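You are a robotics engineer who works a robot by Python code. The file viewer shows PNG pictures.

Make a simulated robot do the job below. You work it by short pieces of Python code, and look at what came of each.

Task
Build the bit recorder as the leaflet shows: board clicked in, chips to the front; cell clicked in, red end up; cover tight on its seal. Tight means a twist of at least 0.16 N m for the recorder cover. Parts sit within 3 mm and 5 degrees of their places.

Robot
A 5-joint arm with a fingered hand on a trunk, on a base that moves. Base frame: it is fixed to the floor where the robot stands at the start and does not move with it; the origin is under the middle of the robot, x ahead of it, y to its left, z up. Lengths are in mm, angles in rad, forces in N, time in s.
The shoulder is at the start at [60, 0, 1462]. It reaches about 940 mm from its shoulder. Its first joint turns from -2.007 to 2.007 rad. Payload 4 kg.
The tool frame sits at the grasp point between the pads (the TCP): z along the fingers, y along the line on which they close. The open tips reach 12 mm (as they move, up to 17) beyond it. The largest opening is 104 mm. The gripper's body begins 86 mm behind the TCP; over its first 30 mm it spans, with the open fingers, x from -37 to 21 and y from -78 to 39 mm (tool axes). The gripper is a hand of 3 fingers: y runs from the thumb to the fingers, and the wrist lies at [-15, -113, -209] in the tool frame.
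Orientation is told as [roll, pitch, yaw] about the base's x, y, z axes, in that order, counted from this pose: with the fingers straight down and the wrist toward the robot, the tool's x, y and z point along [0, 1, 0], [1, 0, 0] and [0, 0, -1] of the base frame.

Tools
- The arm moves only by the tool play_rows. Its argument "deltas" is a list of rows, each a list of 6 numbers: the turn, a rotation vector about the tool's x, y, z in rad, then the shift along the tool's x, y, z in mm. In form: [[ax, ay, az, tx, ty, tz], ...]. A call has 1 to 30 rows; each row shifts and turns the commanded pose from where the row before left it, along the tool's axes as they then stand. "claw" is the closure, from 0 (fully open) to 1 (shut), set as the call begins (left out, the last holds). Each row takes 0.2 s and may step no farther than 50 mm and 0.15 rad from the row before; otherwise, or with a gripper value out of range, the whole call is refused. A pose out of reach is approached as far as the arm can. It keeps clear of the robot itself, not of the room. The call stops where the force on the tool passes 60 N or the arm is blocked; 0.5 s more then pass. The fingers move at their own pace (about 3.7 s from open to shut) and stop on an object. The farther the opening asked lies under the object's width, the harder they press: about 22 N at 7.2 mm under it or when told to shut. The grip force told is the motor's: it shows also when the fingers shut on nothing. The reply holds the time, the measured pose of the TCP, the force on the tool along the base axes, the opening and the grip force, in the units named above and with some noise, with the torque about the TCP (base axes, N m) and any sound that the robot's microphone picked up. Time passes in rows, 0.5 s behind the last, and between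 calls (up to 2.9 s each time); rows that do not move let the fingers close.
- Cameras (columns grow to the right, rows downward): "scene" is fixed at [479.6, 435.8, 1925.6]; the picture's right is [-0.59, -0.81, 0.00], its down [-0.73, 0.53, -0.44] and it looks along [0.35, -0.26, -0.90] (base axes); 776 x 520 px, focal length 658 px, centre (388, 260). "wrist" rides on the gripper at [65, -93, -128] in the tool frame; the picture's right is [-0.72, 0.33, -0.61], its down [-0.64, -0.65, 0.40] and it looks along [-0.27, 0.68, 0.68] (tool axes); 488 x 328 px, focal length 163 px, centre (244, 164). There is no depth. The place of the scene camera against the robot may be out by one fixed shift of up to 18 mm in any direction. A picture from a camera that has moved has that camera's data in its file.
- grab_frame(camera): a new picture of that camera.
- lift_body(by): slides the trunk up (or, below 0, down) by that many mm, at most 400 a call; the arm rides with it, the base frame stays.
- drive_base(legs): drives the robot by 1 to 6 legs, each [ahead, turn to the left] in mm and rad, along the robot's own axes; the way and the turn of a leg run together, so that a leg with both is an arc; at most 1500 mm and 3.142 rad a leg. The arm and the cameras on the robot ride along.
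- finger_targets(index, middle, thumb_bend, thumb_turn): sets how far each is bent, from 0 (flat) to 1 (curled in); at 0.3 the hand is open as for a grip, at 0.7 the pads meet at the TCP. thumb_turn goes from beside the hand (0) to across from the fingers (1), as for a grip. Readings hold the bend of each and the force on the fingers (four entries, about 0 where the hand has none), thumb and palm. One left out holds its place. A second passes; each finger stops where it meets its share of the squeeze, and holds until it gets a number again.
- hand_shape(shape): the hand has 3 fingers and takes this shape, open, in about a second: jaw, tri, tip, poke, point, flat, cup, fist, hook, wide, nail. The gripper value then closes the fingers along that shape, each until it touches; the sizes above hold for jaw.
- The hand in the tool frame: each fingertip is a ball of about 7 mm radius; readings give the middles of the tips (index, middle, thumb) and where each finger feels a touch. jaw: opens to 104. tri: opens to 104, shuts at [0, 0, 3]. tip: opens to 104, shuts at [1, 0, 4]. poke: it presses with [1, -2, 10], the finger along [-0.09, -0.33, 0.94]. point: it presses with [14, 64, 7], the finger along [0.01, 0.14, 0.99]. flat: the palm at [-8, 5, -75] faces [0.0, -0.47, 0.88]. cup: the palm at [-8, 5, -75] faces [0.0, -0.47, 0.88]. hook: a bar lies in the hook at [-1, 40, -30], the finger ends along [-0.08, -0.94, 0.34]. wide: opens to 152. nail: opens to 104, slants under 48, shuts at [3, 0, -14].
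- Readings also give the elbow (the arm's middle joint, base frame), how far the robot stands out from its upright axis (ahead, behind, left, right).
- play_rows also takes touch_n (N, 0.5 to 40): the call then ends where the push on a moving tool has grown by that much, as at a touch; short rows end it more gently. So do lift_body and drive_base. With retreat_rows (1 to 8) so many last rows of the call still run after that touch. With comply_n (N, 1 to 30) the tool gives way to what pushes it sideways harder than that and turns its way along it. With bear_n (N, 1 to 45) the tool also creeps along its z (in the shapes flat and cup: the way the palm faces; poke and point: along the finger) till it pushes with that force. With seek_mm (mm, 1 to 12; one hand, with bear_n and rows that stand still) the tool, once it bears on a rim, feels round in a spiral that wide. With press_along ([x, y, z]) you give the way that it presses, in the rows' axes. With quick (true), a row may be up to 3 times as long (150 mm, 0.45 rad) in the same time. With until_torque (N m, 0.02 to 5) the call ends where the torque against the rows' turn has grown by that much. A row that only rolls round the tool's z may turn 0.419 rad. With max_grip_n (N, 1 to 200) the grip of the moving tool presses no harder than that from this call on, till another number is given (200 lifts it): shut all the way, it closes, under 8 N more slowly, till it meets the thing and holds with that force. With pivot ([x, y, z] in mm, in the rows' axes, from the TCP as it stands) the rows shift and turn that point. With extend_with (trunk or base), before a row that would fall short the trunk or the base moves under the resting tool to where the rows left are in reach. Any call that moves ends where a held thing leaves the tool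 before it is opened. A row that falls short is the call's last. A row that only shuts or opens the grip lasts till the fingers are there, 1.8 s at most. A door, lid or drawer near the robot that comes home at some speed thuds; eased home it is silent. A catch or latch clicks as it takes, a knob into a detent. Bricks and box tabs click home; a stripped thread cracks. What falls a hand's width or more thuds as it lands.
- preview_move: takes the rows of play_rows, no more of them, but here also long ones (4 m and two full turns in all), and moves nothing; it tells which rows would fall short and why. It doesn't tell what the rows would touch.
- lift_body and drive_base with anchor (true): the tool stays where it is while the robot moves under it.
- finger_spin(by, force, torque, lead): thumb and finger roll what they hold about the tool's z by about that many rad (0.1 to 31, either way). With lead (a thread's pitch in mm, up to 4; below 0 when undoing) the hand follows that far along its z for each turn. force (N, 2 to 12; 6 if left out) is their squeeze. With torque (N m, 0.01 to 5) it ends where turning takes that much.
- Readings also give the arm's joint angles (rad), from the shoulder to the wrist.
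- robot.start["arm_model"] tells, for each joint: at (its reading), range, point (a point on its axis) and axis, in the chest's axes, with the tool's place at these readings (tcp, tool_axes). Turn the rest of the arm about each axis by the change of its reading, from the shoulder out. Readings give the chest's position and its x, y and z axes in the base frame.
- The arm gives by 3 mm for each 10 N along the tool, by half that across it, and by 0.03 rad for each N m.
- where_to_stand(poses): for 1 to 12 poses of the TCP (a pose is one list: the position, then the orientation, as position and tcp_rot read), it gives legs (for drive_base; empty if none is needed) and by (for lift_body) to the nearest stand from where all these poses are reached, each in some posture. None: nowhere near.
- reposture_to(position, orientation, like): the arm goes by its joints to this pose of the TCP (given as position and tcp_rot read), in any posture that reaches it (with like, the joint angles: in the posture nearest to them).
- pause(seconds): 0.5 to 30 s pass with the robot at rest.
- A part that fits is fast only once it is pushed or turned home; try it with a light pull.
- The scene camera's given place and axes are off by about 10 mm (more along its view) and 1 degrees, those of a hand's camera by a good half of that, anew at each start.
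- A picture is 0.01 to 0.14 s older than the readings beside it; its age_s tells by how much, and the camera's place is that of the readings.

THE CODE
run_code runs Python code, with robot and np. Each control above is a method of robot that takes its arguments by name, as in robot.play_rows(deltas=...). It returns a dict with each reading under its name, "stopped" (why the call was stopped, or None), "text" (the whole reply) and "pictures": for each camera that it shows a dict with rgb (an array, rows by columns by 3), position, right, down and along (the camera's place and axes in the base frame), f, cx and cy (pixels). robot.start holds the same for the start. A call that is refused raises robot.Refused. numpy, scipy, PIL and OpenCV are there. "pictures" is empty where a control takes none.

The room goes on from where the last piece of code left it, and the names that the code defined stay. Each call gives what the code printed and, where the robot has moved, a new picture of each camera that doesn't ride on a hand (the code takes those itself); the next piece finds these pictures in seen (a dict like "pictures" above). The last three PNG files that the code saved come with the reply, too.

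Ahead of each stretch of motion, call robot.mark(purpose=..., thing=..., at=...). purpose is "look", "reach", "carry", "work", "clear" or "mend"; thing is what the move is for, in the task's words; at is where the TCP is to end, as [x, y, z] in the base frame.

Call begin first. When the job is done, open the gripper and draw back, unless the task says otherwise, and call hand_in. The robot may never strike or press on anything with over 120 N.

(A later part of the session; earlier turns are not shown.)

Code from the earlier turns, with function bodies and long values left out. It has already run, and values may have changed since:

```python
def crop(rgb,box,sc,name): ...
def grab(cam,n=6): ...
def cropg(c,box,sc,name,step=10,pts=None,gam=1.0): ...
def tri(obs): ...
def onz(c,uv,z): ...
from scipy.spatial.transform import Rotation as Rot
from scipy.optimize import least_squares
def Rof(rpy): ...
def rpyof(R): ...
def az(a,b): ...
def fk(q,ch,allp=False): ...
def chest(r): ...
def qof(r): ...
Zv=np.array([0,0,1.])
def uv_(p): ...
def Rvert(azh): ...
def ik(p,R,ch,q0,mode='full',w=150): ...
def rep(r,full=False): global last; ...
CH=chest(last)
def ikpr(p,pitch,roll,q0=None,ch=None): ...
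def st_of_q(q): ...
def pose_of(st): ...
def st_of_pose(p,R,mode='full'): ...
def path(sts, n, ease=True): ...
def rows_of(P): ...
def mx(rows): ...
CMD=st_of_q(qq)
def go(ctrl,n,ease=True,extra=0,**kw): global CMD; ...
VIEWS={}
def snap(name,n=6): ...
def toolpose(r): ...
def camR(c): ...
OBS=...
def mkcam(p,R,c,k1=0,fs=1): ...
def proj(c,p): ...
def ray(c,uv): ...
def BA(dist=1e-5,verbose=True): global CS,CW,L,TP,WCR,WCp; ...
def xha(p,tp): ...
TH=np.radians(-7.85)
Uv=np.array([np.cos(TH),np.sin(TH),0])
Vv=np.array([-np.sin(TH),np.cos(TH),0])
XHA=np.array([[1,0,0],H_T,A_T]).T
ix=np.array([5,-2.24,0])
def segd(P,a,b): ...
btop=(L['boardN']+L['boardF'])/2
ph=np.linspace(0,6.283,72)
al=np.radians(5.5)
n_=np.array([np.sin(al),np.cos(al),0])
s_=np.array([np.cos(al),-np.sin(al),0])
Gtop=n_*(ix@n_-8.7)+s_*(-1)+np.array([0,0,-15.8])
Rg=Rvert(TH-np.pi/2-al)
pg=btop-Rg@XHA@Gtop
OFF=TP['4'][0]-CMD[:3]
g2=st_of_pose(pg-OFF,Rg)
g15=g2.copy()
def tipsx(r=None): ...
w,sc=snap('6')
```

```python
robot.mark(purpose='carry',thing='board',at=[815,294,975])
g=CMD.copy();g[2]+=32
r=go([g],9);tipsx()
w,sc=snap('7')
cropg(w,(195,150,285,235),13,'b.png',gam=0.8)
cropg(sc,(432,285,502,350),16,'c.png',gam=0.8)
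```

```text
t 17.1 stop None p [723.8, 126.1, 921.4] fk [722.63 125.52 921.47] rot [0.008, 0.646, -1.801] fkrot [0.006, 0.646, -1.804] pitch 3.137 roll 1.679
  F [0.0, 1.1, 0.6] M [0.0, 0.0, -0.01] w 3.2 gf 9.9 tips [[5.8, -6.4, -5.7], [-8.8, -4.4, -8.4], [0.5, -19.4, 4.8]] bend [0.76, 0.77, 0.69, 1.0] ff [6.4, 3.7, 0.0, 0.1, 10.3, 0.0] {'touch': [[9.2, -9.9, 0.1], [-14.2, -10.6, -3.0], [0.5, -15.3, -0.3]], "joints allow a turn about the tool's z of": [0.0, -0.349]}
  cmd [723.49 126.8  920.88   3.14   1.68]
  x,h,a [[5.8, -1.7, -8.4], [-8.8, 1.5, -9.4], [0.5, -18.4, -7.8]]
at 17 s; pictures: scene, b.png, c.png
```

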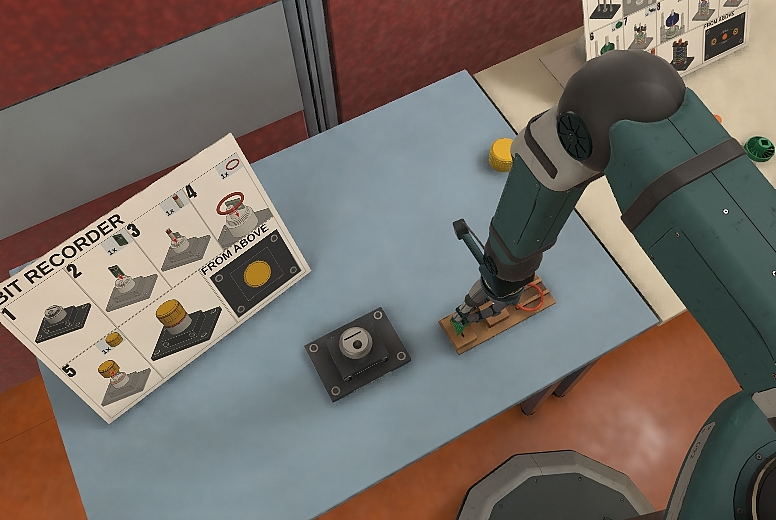

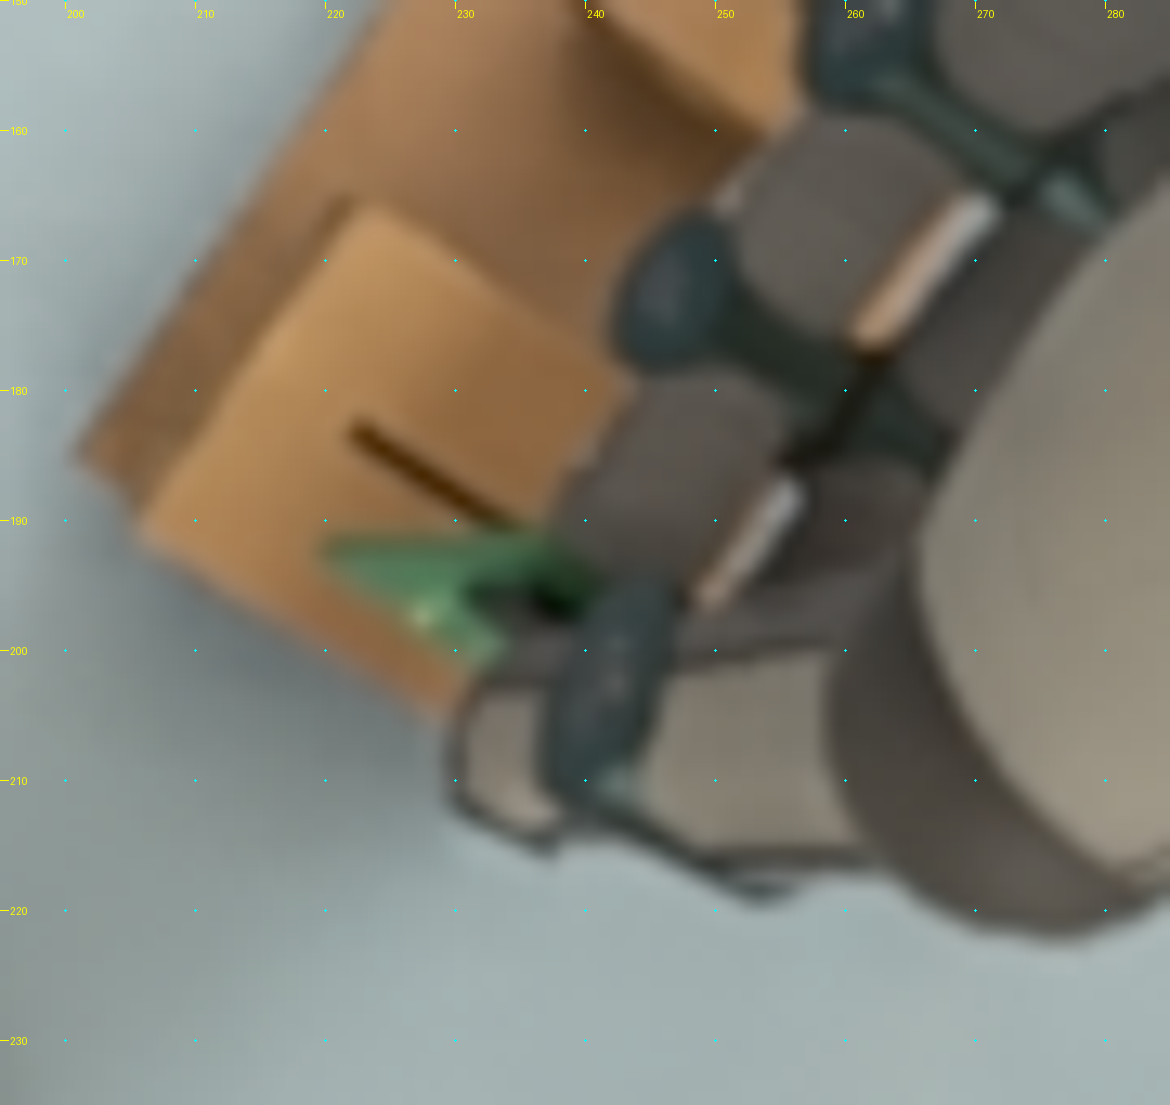

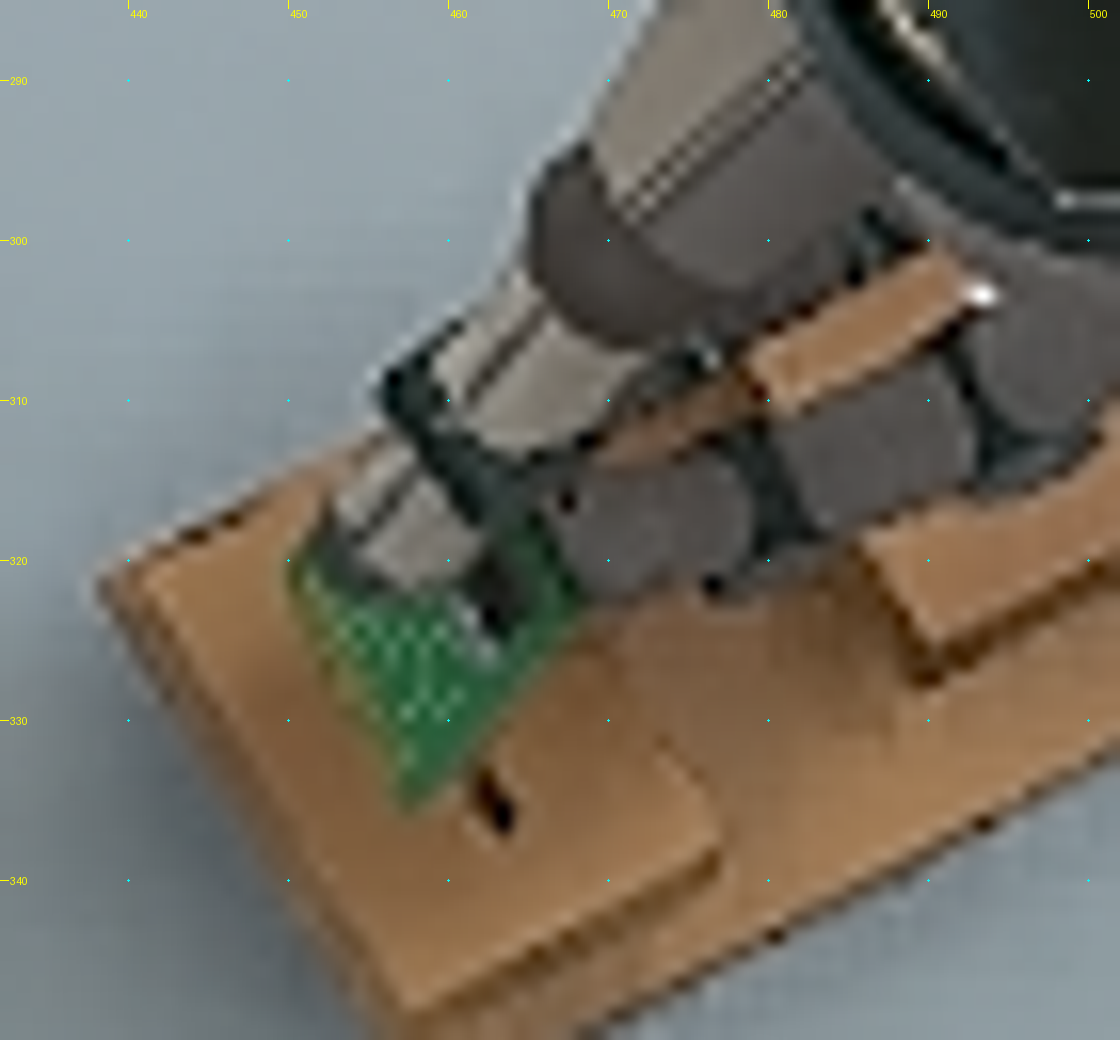

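```python
def refine(name,obs,verbose=True):
    # tool pose of a view from readings + known landmarks in the wrist picture
    v=VIEWS[name];p0,R0_=toolpose(v['r'])
    def mk(x):
        p=p0+x[:3];R=Rot.from_rotvec(x[3:]/1e3).as_matrix()@R0_;return p,R,mkcam(p+R@WCp,R@WCR,v['w'])
    def f(x):
        c=mk(x)[2];return np.concatenate([x/[.7,.7,.7,1.5,1.5,1.5]]+[(proj(c,L[n])-uv)/0.4 for n,uv in obs.items()])
    r_=least_squares(f,np.zeros(6));p,R,c=mk(r_.x);TP[name]=(p,R);CW[name]=c
    if verbose: print('refine',r_.x,r_.fun[6:]*0.4,'p',p,'off',p-v['cmd'][:3])
refine('7',{'tBL':(200,185.3),'hBL':(205.5,191.7),'hBR':(222.7,165)})
for nm,a,b in [('botfar',(449.5,320.7),(219,191.7))]:
    p_,e=tri([(CS,a),(CW['7'],b)]);print(nm,xha(p_,TP['7']),e)
def bcorners(x,Wb=29.6):
    Rb=Rot.from_rotvec(x[3:6]).as_matrix();Hb=x[6]
    return {k:x[:3]+Rb@np.array(v) for k,v in dict(bf=(Wb/2,0,0),bn=(-Wb/2,0,0),tf=(Wb/2,0,-Hb),tn=(-Wb/2,0,-Hb),bm=(-Wb/8,0,0)).items()}
def fitboard(obs,x0,H0=46,Hs=3):
    def f(x):
        C=bcorners(x);res=[[(x[6]-H0)/Hs]]
        for vn,cam,k,uv in obs:
            tp=TP[vn];c=CS if cam=='s' else CW[vn]
            if isinstance(k,tuple):
                a,b=[proj(c,tp[0]+tp[1]@XHA@C[j]) for j in k];d=(b-a)/np.linalg.norm(b-a);res.append([(d[0]*(uv[1]-a[1])-d[1]*(uv[0]-a[0]))/0.4])
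            else: res.append((proj(c,tp[0]+tp[1]@XHA@C[k])-uv)/0.4)
        return np.concatenate(res)
    r_=least_squares(f,x0);print('board',r_.x[:3],np.degrees(r_.x[3:6]),r_.x[6],'res',r_.fun*0.4)
    sd=np.sqrt(np.diag(np.linalg.inv(r_.jac.T@r_.jac)));print(' sd',sd[:3],np.degrees(sd[3:6]),sd[6]);print(bcorners(r_.x));return r_.x
BO=[('7','s','bn',(457.5,335.8)),('7','s','bf',(449.8,320.7)),('7','s','tn',(468.5,322.5)),('7','w','bf',(219.5,191.8)),('7','w','tf',(237,190.7)),('7','w',('bf','bn'),(231,201.3))]
XB=fitboard(BO,np.r_[0,-20,30,0.25,0,-0.1,46])
def place_state(XB,target,ch=None):
    Rb=XHA@Rot.from_rotvec(XB[3:6]).as_matrix();pb=XHA@XB[:3];ch=ch or CH
    def f(q):
        p,R=fk(q,ch);n=R@Rb[:,1];return np.r_[p+R@pb-target,100*n@Vv,100*n[2]]
    q=least_squares(f,np.array([0.2,1.3,1.5,0,0.4])).x;p,R=fk(q,ch)
    print('q',q,'in-plane tilt (left end up +)',np.degrees(np.arcsin((R@Rb[:,0])[2])))
    return np.r_[p,q[1:4].sum(),q[4]]
slot=(L['slotL']+L['slotR'])/2
print(place_state(XB,slot))
```

```text
refine [-0.53 -1.13 -0.23 -0.32  0.19 -0.2 ] [ 0.25 -0.03  0.07 -0.6   0.07  0.3 ] p [722.89 124.78 921.19] off [-0.6  -2.02  0.31]
botfar [ 13.51 -21.87  33.73] [0.31 0.31]
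board [ -1.66 -21.52  32.21] [18.6  -0.65  0.14] 48.77651819908735 res [ 0.37  0.02  0.06  0.22 -0.15 -0.09  0.1  -0.15  0.22 -0.01 -0.08  0.11]
 sd [0.36 0.29 1.01] [0.74 0.65 1.11] 1.2902560576277409
{'bf': array([ 13.14, -21.52,  32.38]), 'bn': array([-16.46, -21.53,  32.04]), 'tf': array([ 13.67,  -5.96, -13.84]), 'tn': array([-15.93,  -5.97, -14.18]), 'bm': array([ -5.36, -21.53,  32.17])}
q [ 0.27  1.28  1.58 -0.07  0.38] in-plane tilt (left end up +) 6.6719538836177055
[814.87 291.24 961.48   2.79   0.38]
at 17 s; pictures: none, as the robot has not moved
```

```python
goal=place_state(XB,slot+[0,0,7]+1.0*Vv)
c1=CMD+(goal-CMD)*0.1;c1[2]=985
c2=CMD+(goal-CMD)*0.97;c2[2]=goal[2]+22
for st in path([CMD,c1,c2,goal],18)[::2]:
    p,R=pose_of(st);print(uv_(p+R@XHA@XB[:3]-slot))
robot.mark(purpose='carry',thing='board',at=goal[:3].tolist())
r=go([c1,c2,goal],18);tipsx()
w,sc=snap('8')
cropg(w,(150,120,330,290),7,'a.png',gam=0.8)
cropg(w,(195,160,265,225),17,'b.png',gam=0.9,step=5)
cropg(sc,(325,310,390,370),18,'c.png',gam=0.8,step=5)
```

```text
q [ 0.27  1.26  1.59 -0.06  0.38] in-plane tilt (left end up +) 6.708607732590192
[ -57.53 -156.88  -35.52]
[ -56.61 -153.16  -24.32]
[ -53.01 -138.78    0.31]
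[ -46.47 -114.3    19.67]
[-38.95 -89.3   27.77]
[-30.46 -64.95  29.42]
[-20.79 -41.23  28.09]
[-10.01 -18.23  23.53]
[-2.21 -3.11 14.85]
[-0.  1.  7.]
t 21.0 stop None p [815.6, 290.4, 969.7] fk [814.92 291.88 969.45] rot [0.136, 0.316, -0.092] fkrot [0.137, 0.318, -0.094] pitch 2.792 roll 0.389
  F [0.3, -0.9, -0.7] M [-0.03, 0.02, -0.01] w 2.9 gf 10.2 tips [[5.8, -6.4, -5.7], [-8.8, -4.4, -8.4], [0.5, -19.4, 4.8]] bend [0.76, 0.77, 0.69, 1.0] ff [6.4, 3.8, 0.0, 0.0, 10.2, 0.0] {'touch': [[9.7, -9.1, 0.3], [-14.0, -10.2, -2.7], [0.3, -15.8, -0.5]], "joints allow a turn about the tool's z of": [0.0, 0.0]}
  cmd [815.   292.21 968.48   2.79   0.38]
  x,h,a [[5.8, -1.7, -8.4], [-8.8, 1.5, -9.4], [0.5, -18.4, -7.8]]
at 21 s; pictures: scene, a.png, b.png, c.png
```

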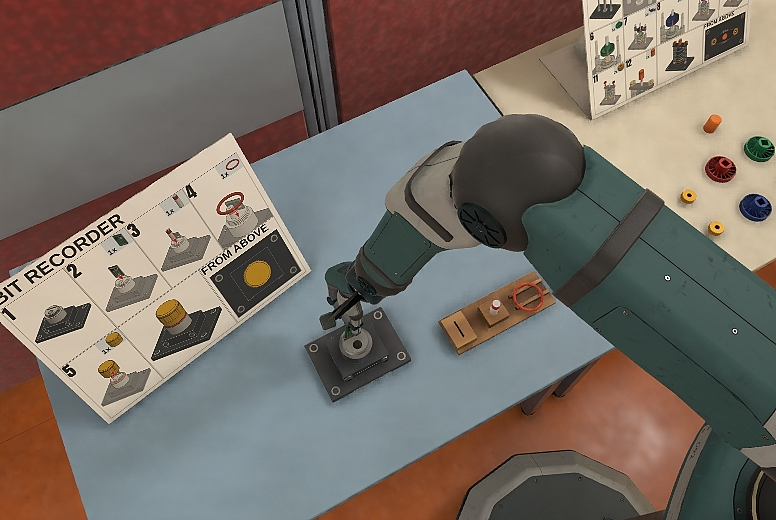

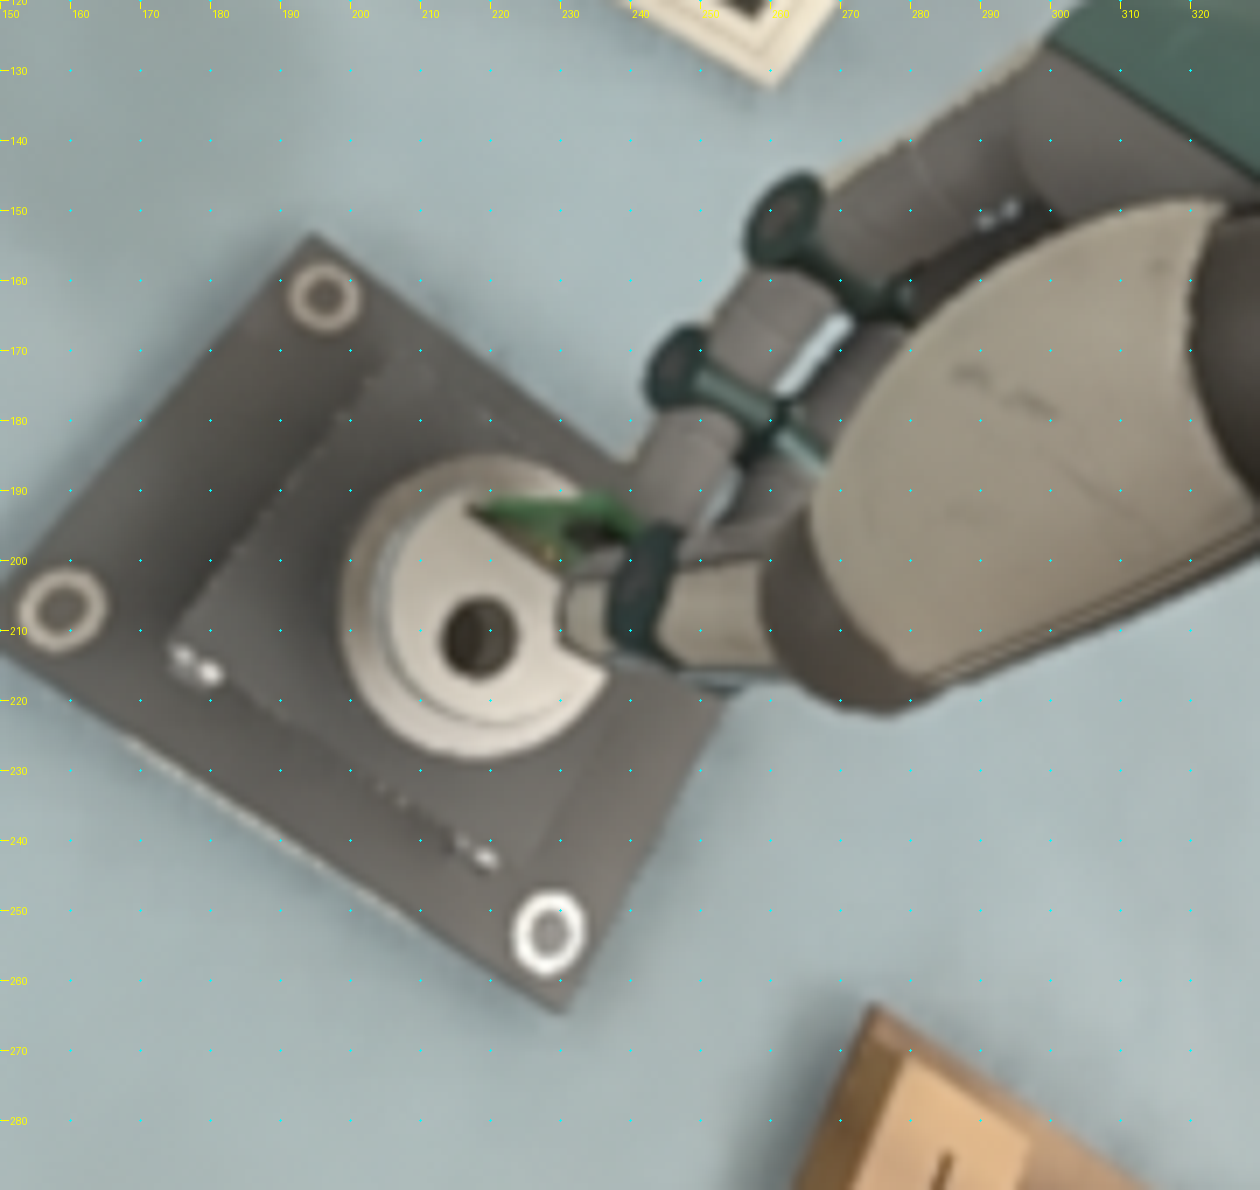

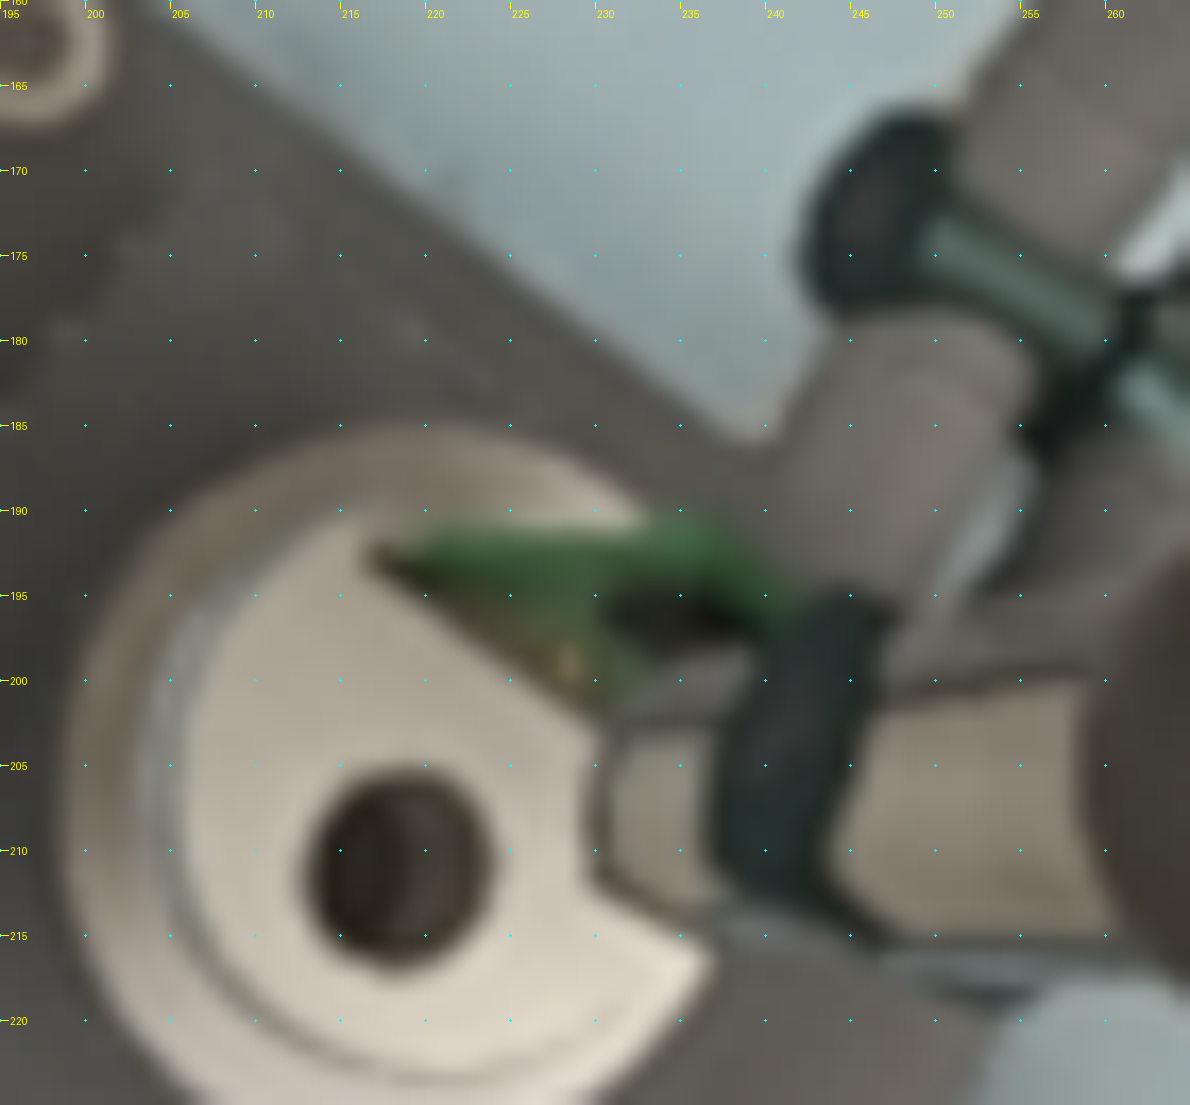

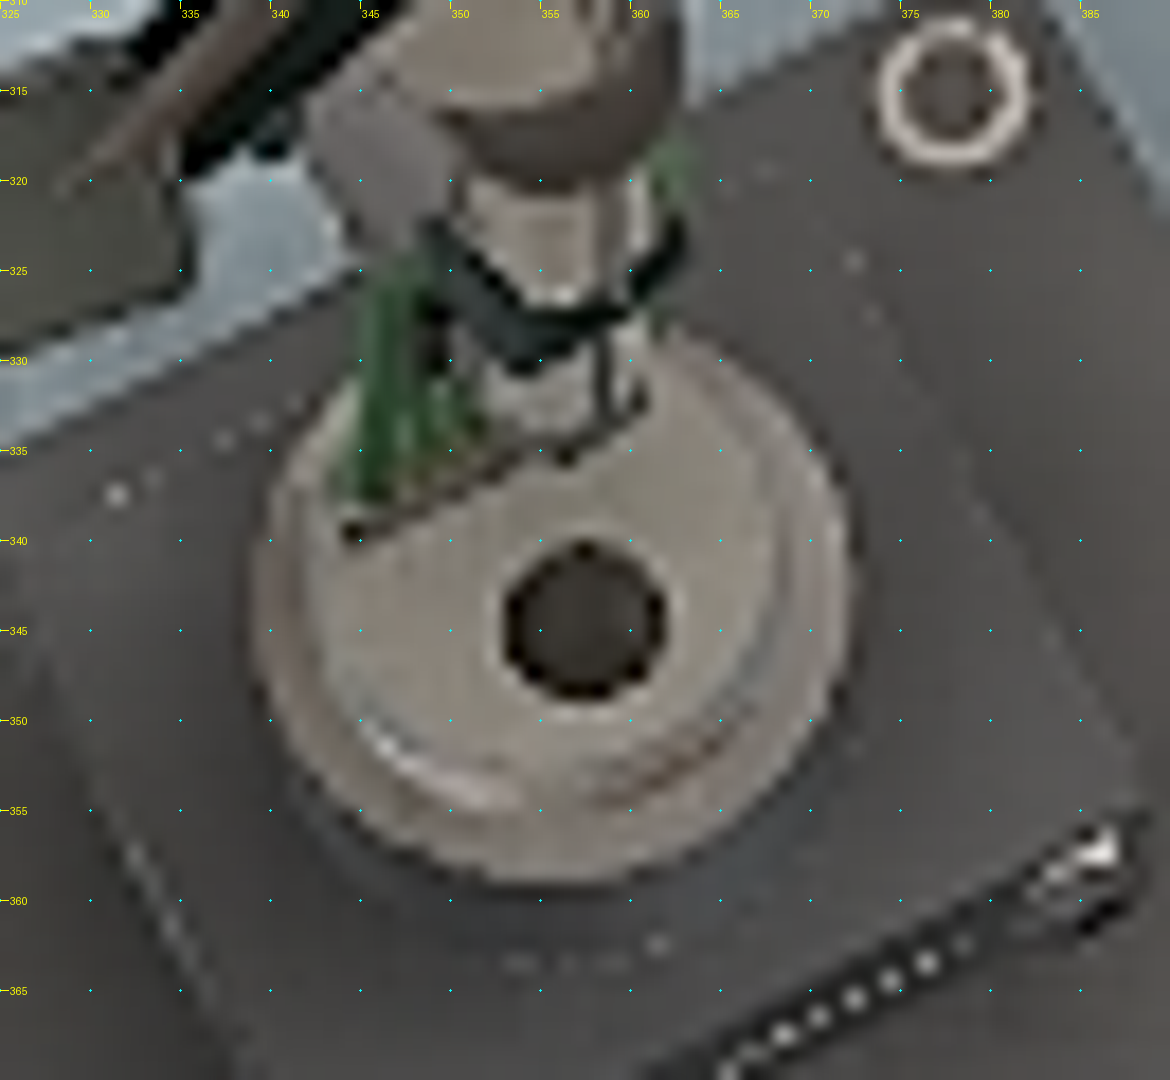

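```python
for k in('5','6'): VIEWS.pop(k,None)
for n,uv in {'tBL':(200,185.3),'hBL':(205.5,191.7),'hBR':(222.7,165)}.items(): OBS[n]['7']=uv
for n,uv in {'bBL':(196.4,162.4),'bFL':(158.9,207.1),'bFR':(228.4,253.3),'hole':(218.4,211.1),'slotL':(216.8,192.3),'tBL':(274.7,262.6),'hBL':(279.7,270.6),'hBR':(297.3,282.5),'lBR':(260,133)}.items(): OBS[n]['8']=uv
BA()
def bcorners(x,Wb=29.8,t=0.8):
    Rb=Rot.from_rotvec(x[3:6]).as_matrix();Hb=x[6];o={}
    for k,v in dict(bf=(Wb/2,0,0),bn=(-Wb/2,0,0),tf=(Wb/2,0,-Hb),tn=(-Wb/2,0,-Hb)).items():
        o[k]=x[:3]+Rb@np.array(v);o[k+'F']=o[k]-Rb[:,1]*t;o[k+'B']=o[k]+Rb[:,1]*t
    return o
def edgept(c,p0,p1,ch,n=60):
    # strongest step along p0->p1 (sub-pixel), ch = channel weights
    img=(c['rgb']@np.array(ch,float)).astype(np.float32);p0=np.array(p0,float);p1=np.array(p1,float)
    t=np.linspace(0,1,n);d=p1-p0;nn=np.array([-d[1],d[0]])/np.linalg.norm(d)
    from scipy.ndimage import map_coordinates
    v=np.mean([map_coordinates(img,[(p0[1]+t*d[1]+k*nn[1])-.5,(p0[0]+t*d[0]+k*nn[0])-.5],order=3) for k in(-1,-.5,0,.5,1)],0)
    g=np.abs(np.gradient(v));wgt=np.clip(g-0.6*g.max(),0,None)
    return p0+d*(wgt@t)/wgt.sum()
w7=VIEWS['7']['w'];s7=VIEWS['7']['s']
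BO=[]
for a in[(222.5,195),(225,197),(231,201.3)]:
    e=edgept(w7,(a[0]-1.4,a[1]+2),(a[0]+1.4,a[1]-2),[1,0,0]);BO.append(('7','w',('bfF','bnF'),e))
for x in(223,226,229): BO.append(('8','w',('bfB','tfB'),edgept(w,(x,189.5),(x,193.5),[1,1,1])))
for y in(332,335): BO.append(('8','s',('bfB','tfB'),edgept(sc,(343,y),(346.5,y),[1,1,1])))
for a in[(459.5,333.7),(464,328.5),(465.7,326.5)]: BO.append(('7','s',('bnB','tnB'),edgept(s7,(a[0]-1.4,a[1]-1.2),(a[0]+1.4,a[1]+1.2),[1,0,0])))
for a in[(450.5,323),(456.3,334)]: BO.append(('7','s',('bfF','bnF'),edgept(s7,(a[0]-1.7,a[1]+.9),(a[0]+1.7,a[1]-.9),[1,0,0])))
BO+=[('7','s','tnB',(468.7,322.3)),('8','w','tfB',(237,190)),('8','s','tfB',(345.5,324.5)),('8','s','tnB',(363.3,316.5)),('8','s','bfF',(344.3,338.7))]
print([b[3] for b in BO])
XB=fitboard(BO,XB,48,2)
slot=(L['slotL']+L['slotR'])/2
def bworld(name): 
    tp=TP[name];return {k:uv_(tp[0]+tp[1]@XHA@v-slot) for k,v in bcorners(XB).items() if len(k)==2}
print(bworld('8'))
for a in[(219,195.3),(222,197.5),(225,199.6),(228,201.7)]:
    e=edgept(w,(a[0]-1.4,a[1]+2),(a[0]+1.0,a[1]-1.4),[1,1,1]);print('slot front edge',uv_(onz(CW['8'],e,slot[2])-slot))
```

```text
cost 53.3215678790756 x [-2.27  7.14 11.12 15.98 -7.47 -3.62  3.   -7.65  1.39  8.53 -5.44  2.27  0.   -0.  ]
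[[ 1.29 -0.02  0.   -0.32  0.51  0.65]
 [ 0.09  0.33  0.15 -0.36 -0.17  0.17]
 [-0.07  0.16 -0.22  0.4   0.25 -1.15]
 [-0.3   0.38 -0.26 -0.1  -0.11  0.8 ]
 [-0.27 -0.95 -0.22 -0.14  0.07 -0.12]
 [-0.4  -0.08  0.54 -0.25 -0.19 -0.61]]
 res TFR 2 [1.35 0.66]
 res tip0 2s [-0.93  0.1 ]
 res tip1 0s [0.93 0.6 ]
 res tip2 4w [-0.51 -1.12]
bFL [763.26 364.38 863.61]
bFR [746.29 241.5  863.63]
bBR [829.73 230.14 863.63]
bBL [846.69 352.83 863.6 ]
slotL [807.67 310.99 924.26]
slotR [803.44 280.75 924.26]
hole [788.58 298.35 924.21]
celltop [714.61  65.92 904.52]
ring [699.57  -0.76 866.14]
tBL [761.19 150.46 854.6 ]
tBR [733.92 -48.12 854.68]
tFR [665.14 -38.11 854.73]
tFLb [691.87 159.54 851.78]
hBL [753.77 151.55 872.2 ]
hBR [749.09 112.09 872.19]
hFL [698.49 159.   872.23]
hFR [693.54 119.8  872.19]
cBL [736.77  82.96 870.65]
boardN [708.95 139.39 905.21]
boardF [738.84 134.51 905.22]
TFR [ 532.36 -158.99  851.72]
TBR [1172.18 -245.49  851.78]
lBR [977.5  273.99 849.75]
lBL [941.82 693.41 855.58]
lTR [1125.06  286.71 1114.54]
pFLb [753.01 378.19 851.81]
pFRb [732.65 230.58 851.8 ]
spacer [ 601.68 -390.93  835.1 ]
cover [ 950.03 -158.96  870.85]
[array([222.55, 194.92]), array([225.66, 196.06]), array([230.87, 201.49]), array([223.  , 191.52]), array([226.  , 191.27]), array([229.  , 191.21]), array([344.78, 332.  ]), array([344.8, 335. ]), array([459.9 , 334.04]), array([463.9 , 328.42]), array([465.44, 326.28]), array([450.52, 322.99]), array([456.77, 333.75]), (468.7, 322.3), (237, 190), (345.5, 324.5), (363.3, 316.5), (344.3, 338.7)]
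board [ -2.25 -21.11  32.45] [17.61 -0.98 -0.52] 49.72282449557206 res [ 0.34 -0.09 -1.07  0.09  0.15  0.07  0.18  0.21  0.48  0.03 -0.3  -0.41  0.4  -0.31  0.35  0.05  0.57  0.53 -0.34  0.69 -0.96  0.66  0.31 -0.97]
 sd [0.46 0.23 1.1 ] [0.61 0.72 0.93] 1.2905588426602084
{'bf': array([ 12.64, -21.28,  32.68]), 'bfF': array([ 12.64, -22.04,  32.44]), 'bfB': array([ 12.65, -20.52,  32.92]), 'bn': array([-17.15, -20.94,  32.22]), 'bnF': array([-17.15, -21.7 ,  31.98]), 'bnB': array([-17.14, -20.18,  32.47]), 'tf': array([ 13.55,  -6.24, -14.7 ]), 'tfF': array([ 13.54,  -7.01, -14.95]), 'tfB': array([ 13.55,  -5.48, -14.46]), 'tn': array([-16.25,  -5.9 , -15.16]), 'tnF': array([-16.25,  -6.66, -15.4 ]), 'tnB': array([-16.24,  -5.14, -14.92])}
{'bf': array([ 0.34, 13.69, 10.06]), 'bn': array([  0.53, -15.92,   6.75]), 'tf': array([-0.6 ,  8.16, 59.47]), 'tn': array([ -0.42, -21.45,  56.16])}
slot front edge [-0.94 10.61  0.  ]
slot front edge [-1.13  5.84  0.  ]
slot front edge [-1.1  1.1  0. ]
slot front edge [-1.1  -3.67  0.  ]
at 21 s; pictures: none, as the robot has not moved
```

```python
def d5(u=0,v=0,z=0,p=0,r=0): return np.r_[u*Uv+v*Vv+z*Zv,p,r]
robot.mark(purpose='carry',thing='board',at=(CMD+d5(-0.4,1.1,-17))[:3].tolist())
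r=go([CMD+d5(-0.4,1.9,-3),CMD+d5(-0.4,1.5,-7.5),CMD+d5(-0.4,1.0,-10),CMD+d5(-0.4,1.2,-16)],14,ease=False,extra=2,touch_n=2.5);tipsx();print(r['text'][:400])
w,sc=snap('9')
cropg(w,(195,160,265,225),17,'b.png',gam=0.9,step=5)
cropg(sc,(325,310,390,370),18,'c.png',gam=0.8,step=5)
```

```text
t 24.4 stop None p [815.0, 292.0, 954.4] fk [814.51 293.39 954.39] rot [0.135, 0.318, -0.088] fkrot [0.136, 0.317, -0.087] pitch 2.792 roll 0.384
  F [0.4, -0.6, -0.3] M [0.02, 0.0, 0.02] w 2.9 gf 10.1 tips [[5.8, -6.4, -5.7], [-8.8, -4.4, -8.4], [0.5, -19.4, 4.8]] bend [0.76, 0.77, 0.69, 1.0] ff [6.4, 3.8, 0.0, 0.0, 10.2, 0.0] {'mean force': [-0.14, -0.31, 0.42], 'touch': [[8.8, -9.4, 0.0], [-13.5, -10.6, -3.2], [0.4, -15.0, 0.1]], "joints allow a turn about the tool's z of": [0.0, 0.0]}
  cmd [814.77 293.45 952.48   2.79   0.38]
  x,h,a [[5.8, -1.7, -8.4], [-8.8, 1.5, -9.4], [0.5, -18.4, -7.8]]
time_s: 24.4
position: [815.0, 292.0, 954.4]
tcp_rot: [0.135, 0.318, -0.088]
contact_force: [0.4, -0.6, -0.3]
mean force: [-0.14, -0.31, 0.42]
moment: [0.02, 0.0, 0.02]
gripper_width: 2.9
gripper_force: 10.1
shape: fingers
bend: [0.76, 0.77, 0.69, 1.0]
finger forces: [6.4, 3.8, 0.0, 0.0, 10.2, 0.0]
fingertips: [[5.8, -6.4, -5.7], [-8.8, -4.4, -8.4], [0.5, -19.4, 4.8]]
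touch: [[8.8, -9.4, 0.0], [-1
at 24 s; pictures: scene, b.png, c.png
```

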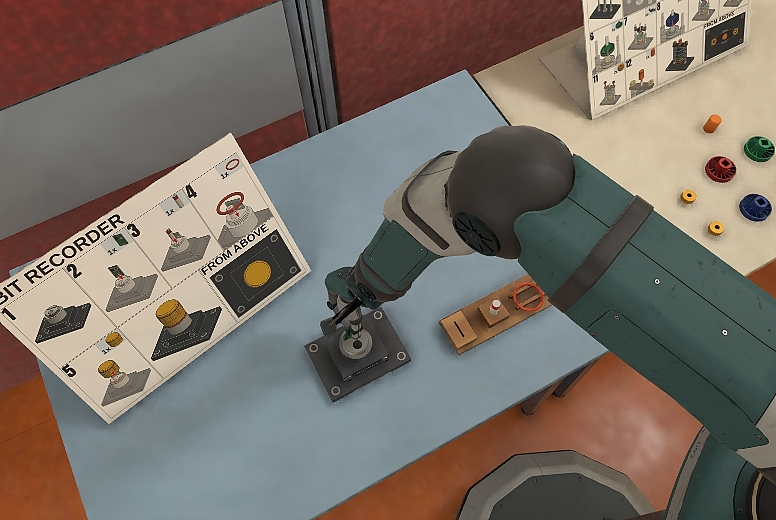

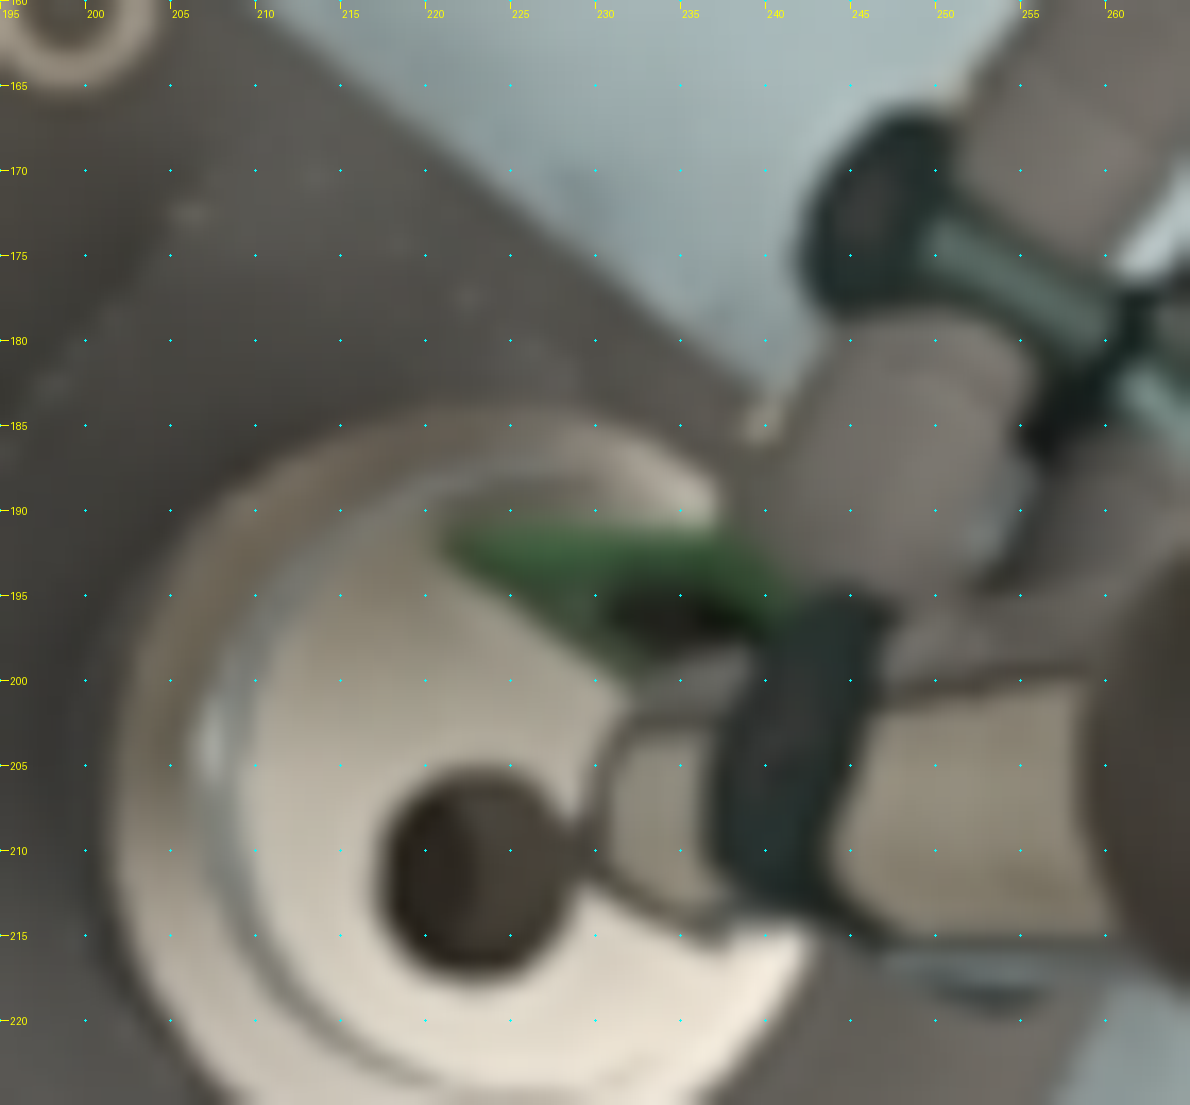

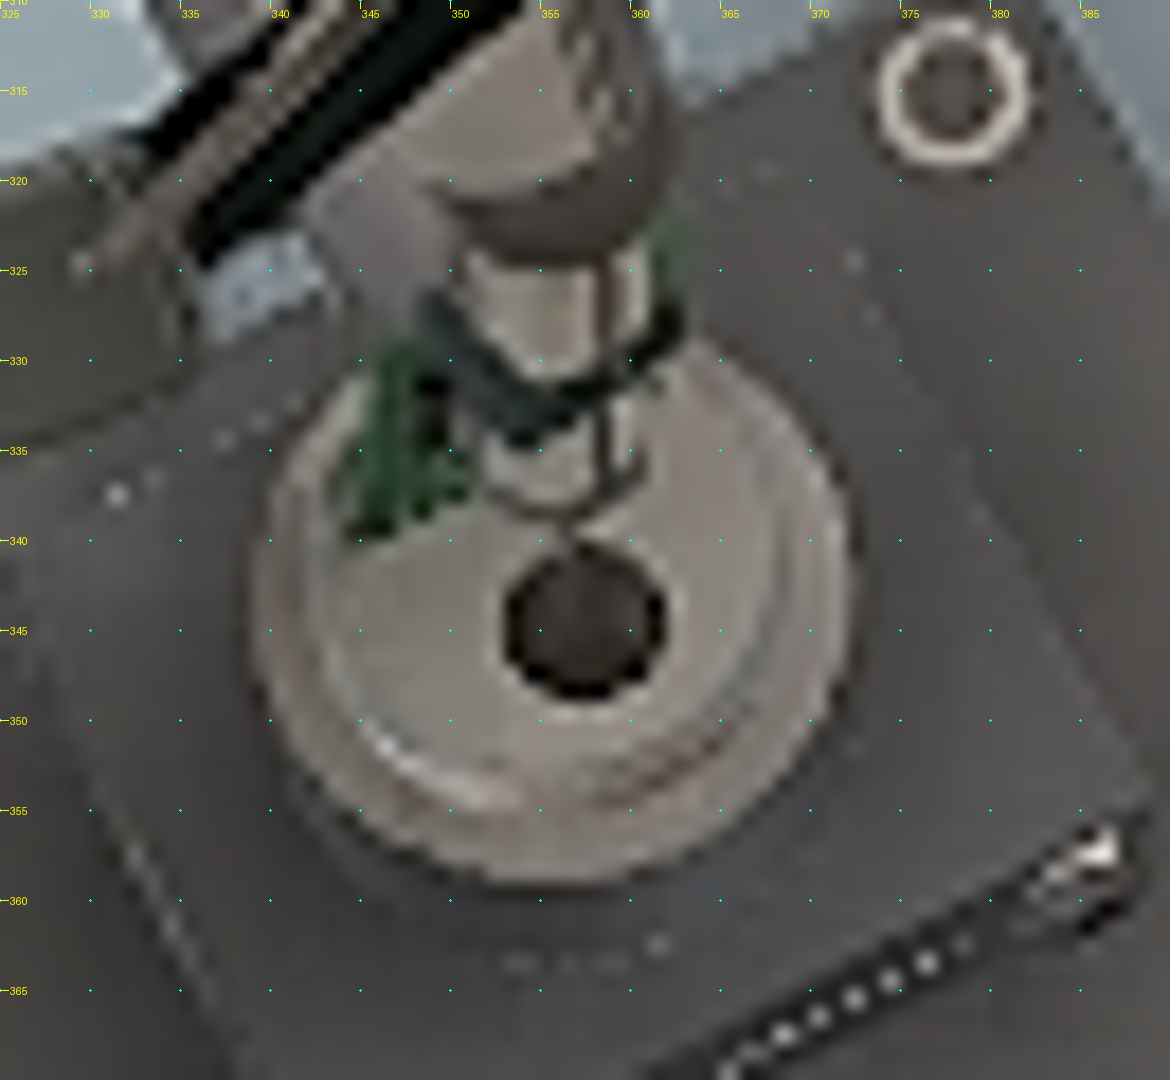

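```python
robot.mark(purpose='work',thing='board',at=(CMD+d5(0.4,4.2,-21))[:3].tolist())
r=go([CMD+d5(0.3,3.5,-10),CMD+d5(0.4,4.2,-19)],12,ease=False,extra=2,touch_n=6);tipsx();print(r['text'][:400])
w,sc=snap('9')
cropg(w,(195,160,265,225),17,'b.png',gam=0.9,step=5)
cropg(sc,(325,310,390,370),18,'c.png',gam=0.8,step=5)
```

```text
t 27.7 stop None p [815.2, 297.1, 937.4] fk [814.65 297.35 937.66] rot [0.137, 0.319, -0.085] fkrot [0.137, 0.32, -0.086] pitch 2.794 roll 0.391
  F [2.0, -0.1, 2.0] M [-0.04, 0.06, -0.02] w 2.8 gf 10.9 tips [[5.8, -6.4, -5.7], [-10.3, -5.7, -10.0], [0.5, -19.4, 4.8]] bend [0.76, 0.77, 0.7, 1.0] ff [6.7, 5.2, 0.0, 0.0, 10.0, 0.1] {'mean force': [1.88, 0.07, 2.88], 'touch': [[8.7, -9.8, -0.1], [-10.8, -10.1, -4.5], [0.6, -14.6, -1.0]], "joints allow a turn about the tool's z of": [0.0, 0.0], 'heard': 'snap'}
  cmd [815.74 297.56 933.48   2.79   0.38]
  x,h,a [[5.8, -1.7, -8.4], [-10.3, 1.5, -11.4], [0.5, -18.4, -7.8]]
time_s: 27.7
position: [815.2, 297.1, 937.4]
tcp_rot: [0.137, 0.319, -0.085]
contact_force: [2.0, -0.1, 2.0]
mean force: [1.88, 0.07, 2.88]
moment: [-0.04, 0.06, -0.02]
gripper_width: 2.8
gripper_force: 10.9
shape: fingers
bend: [0.76, 0.77, 0.7, 1.0]
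finger forces: [6.7, 5.2, 0.0, 0.0, 10.0, 0.1]
fingertips: [[5.8, -6.4, -5.7], [-10.3, -5.7, -10.0], [0.5, -19.4, 4.8]]
touch: [[8.7, -9.8, -0.1], [
at 28 s; pictures: scene, b.png, c.png
```

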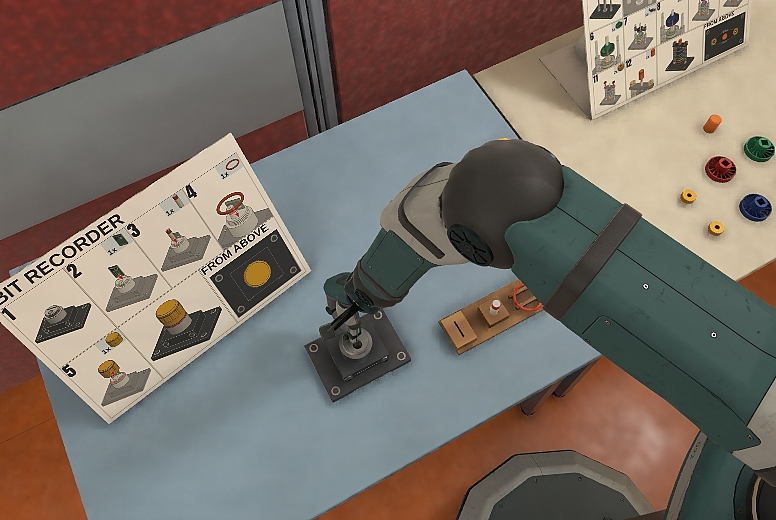

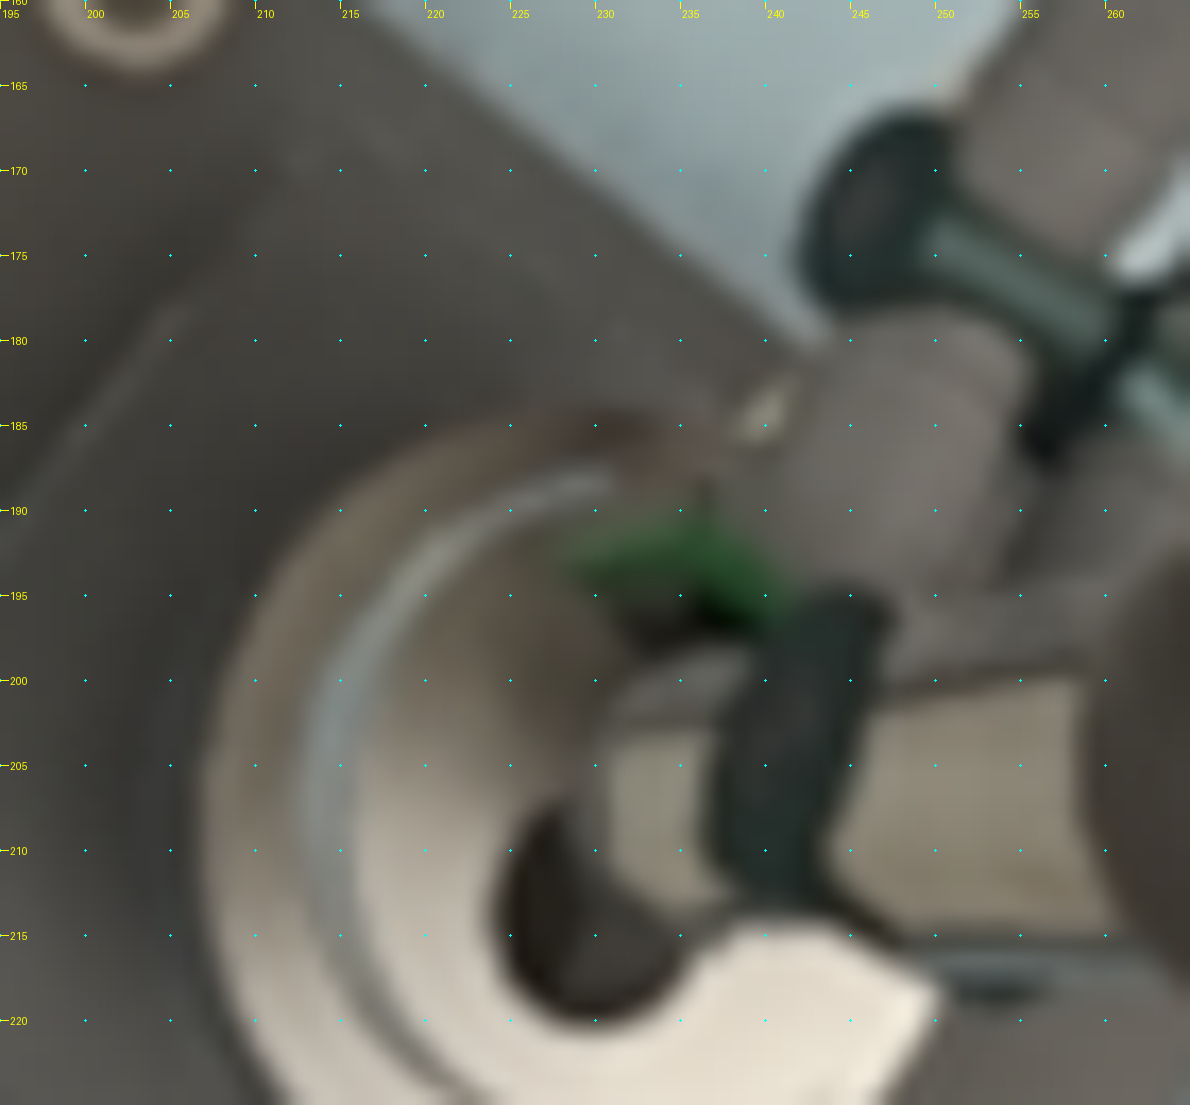

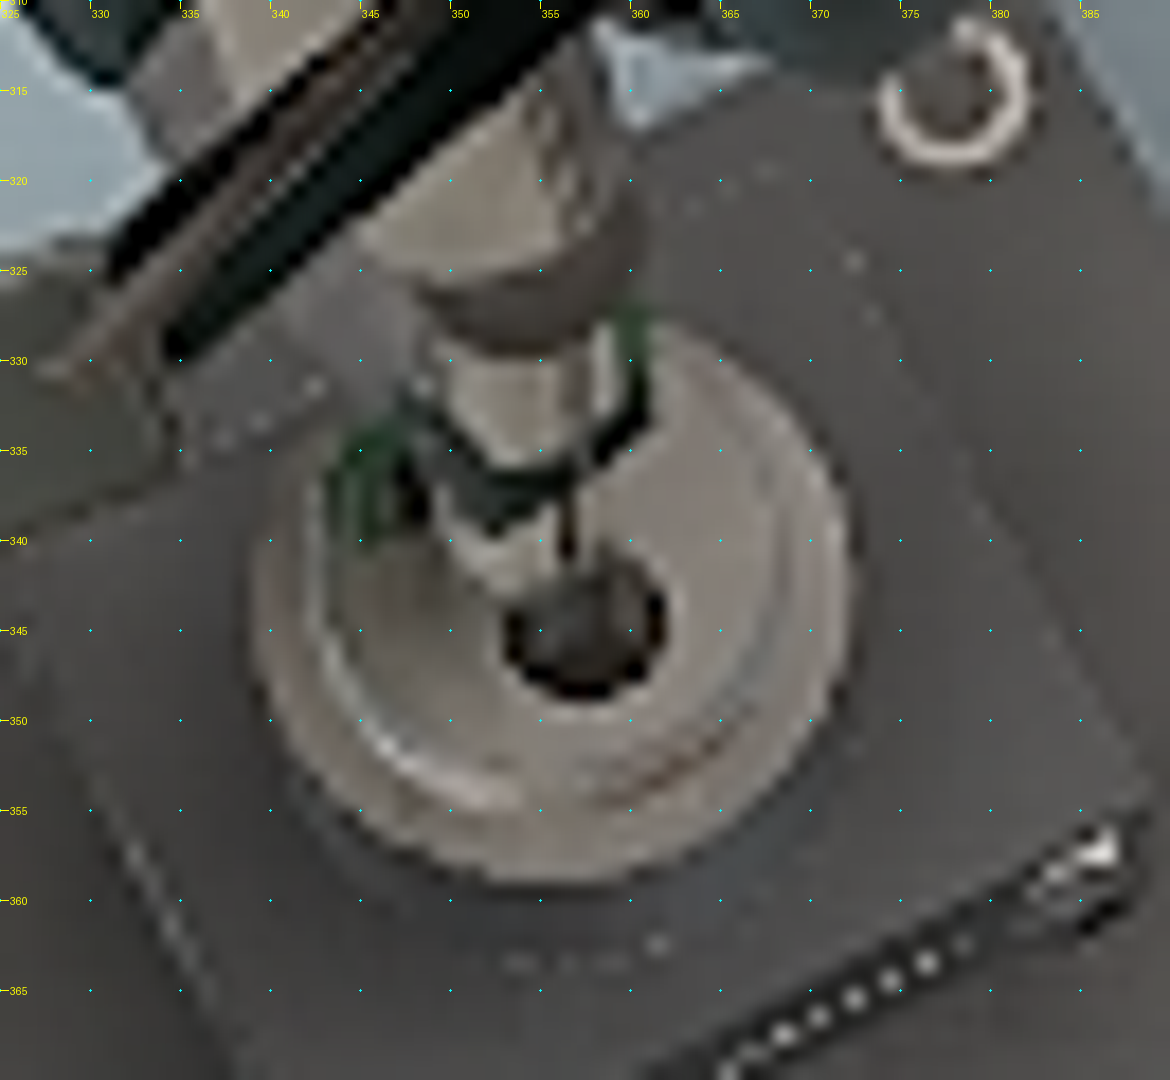

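```python
print([l for l in r['text'].split('\n') if 'heard' in l])
r=go([CMD+d5(0.5,0,-3)],3,ease=False,extra=2,touch_n=8);tipsx()
```

```text
['heard: snap']
t 28.9 stop None p [816.3, 297.6, 935.8] fk [815.98 297.34 936.17] rot [0.137, 0.319, -0.087] fkrot [0.137, 0.319, -0.086] pitch 2.794 roll 0.391
  F [-0.1, 1.4, 8.8] M [0.01, 0.08, -0.07] w 3.2 gf 11.6 tips [[5.8, -6.4, -5.7], [-10.3, -5.7, -10.0], [0.0, -18.7, 4.0]] bend [0.76, 0.77, 0.67, 1.0] ff [8.0, 4.2, 0.0, 0.0, 12.2, 0.0] {'mean force': [0.43, 1.69, 7.64], 'touch': [[8.9, -9.6, -0.6], [-11.3, -10.8, -4.6], [0.3, -15.2, -0.5]], "joints allow a turn about the tool's z of": [0.0, 0.0]}
  cmd [816.23 297.49 930.48   2.79   0.38]
  x,h,a [[5.8, -1.7, -8.4], [-10.3, 1.5, -11.4], [0.0, -17.3, -8.1]]
at 29 s; pictures: scene
```

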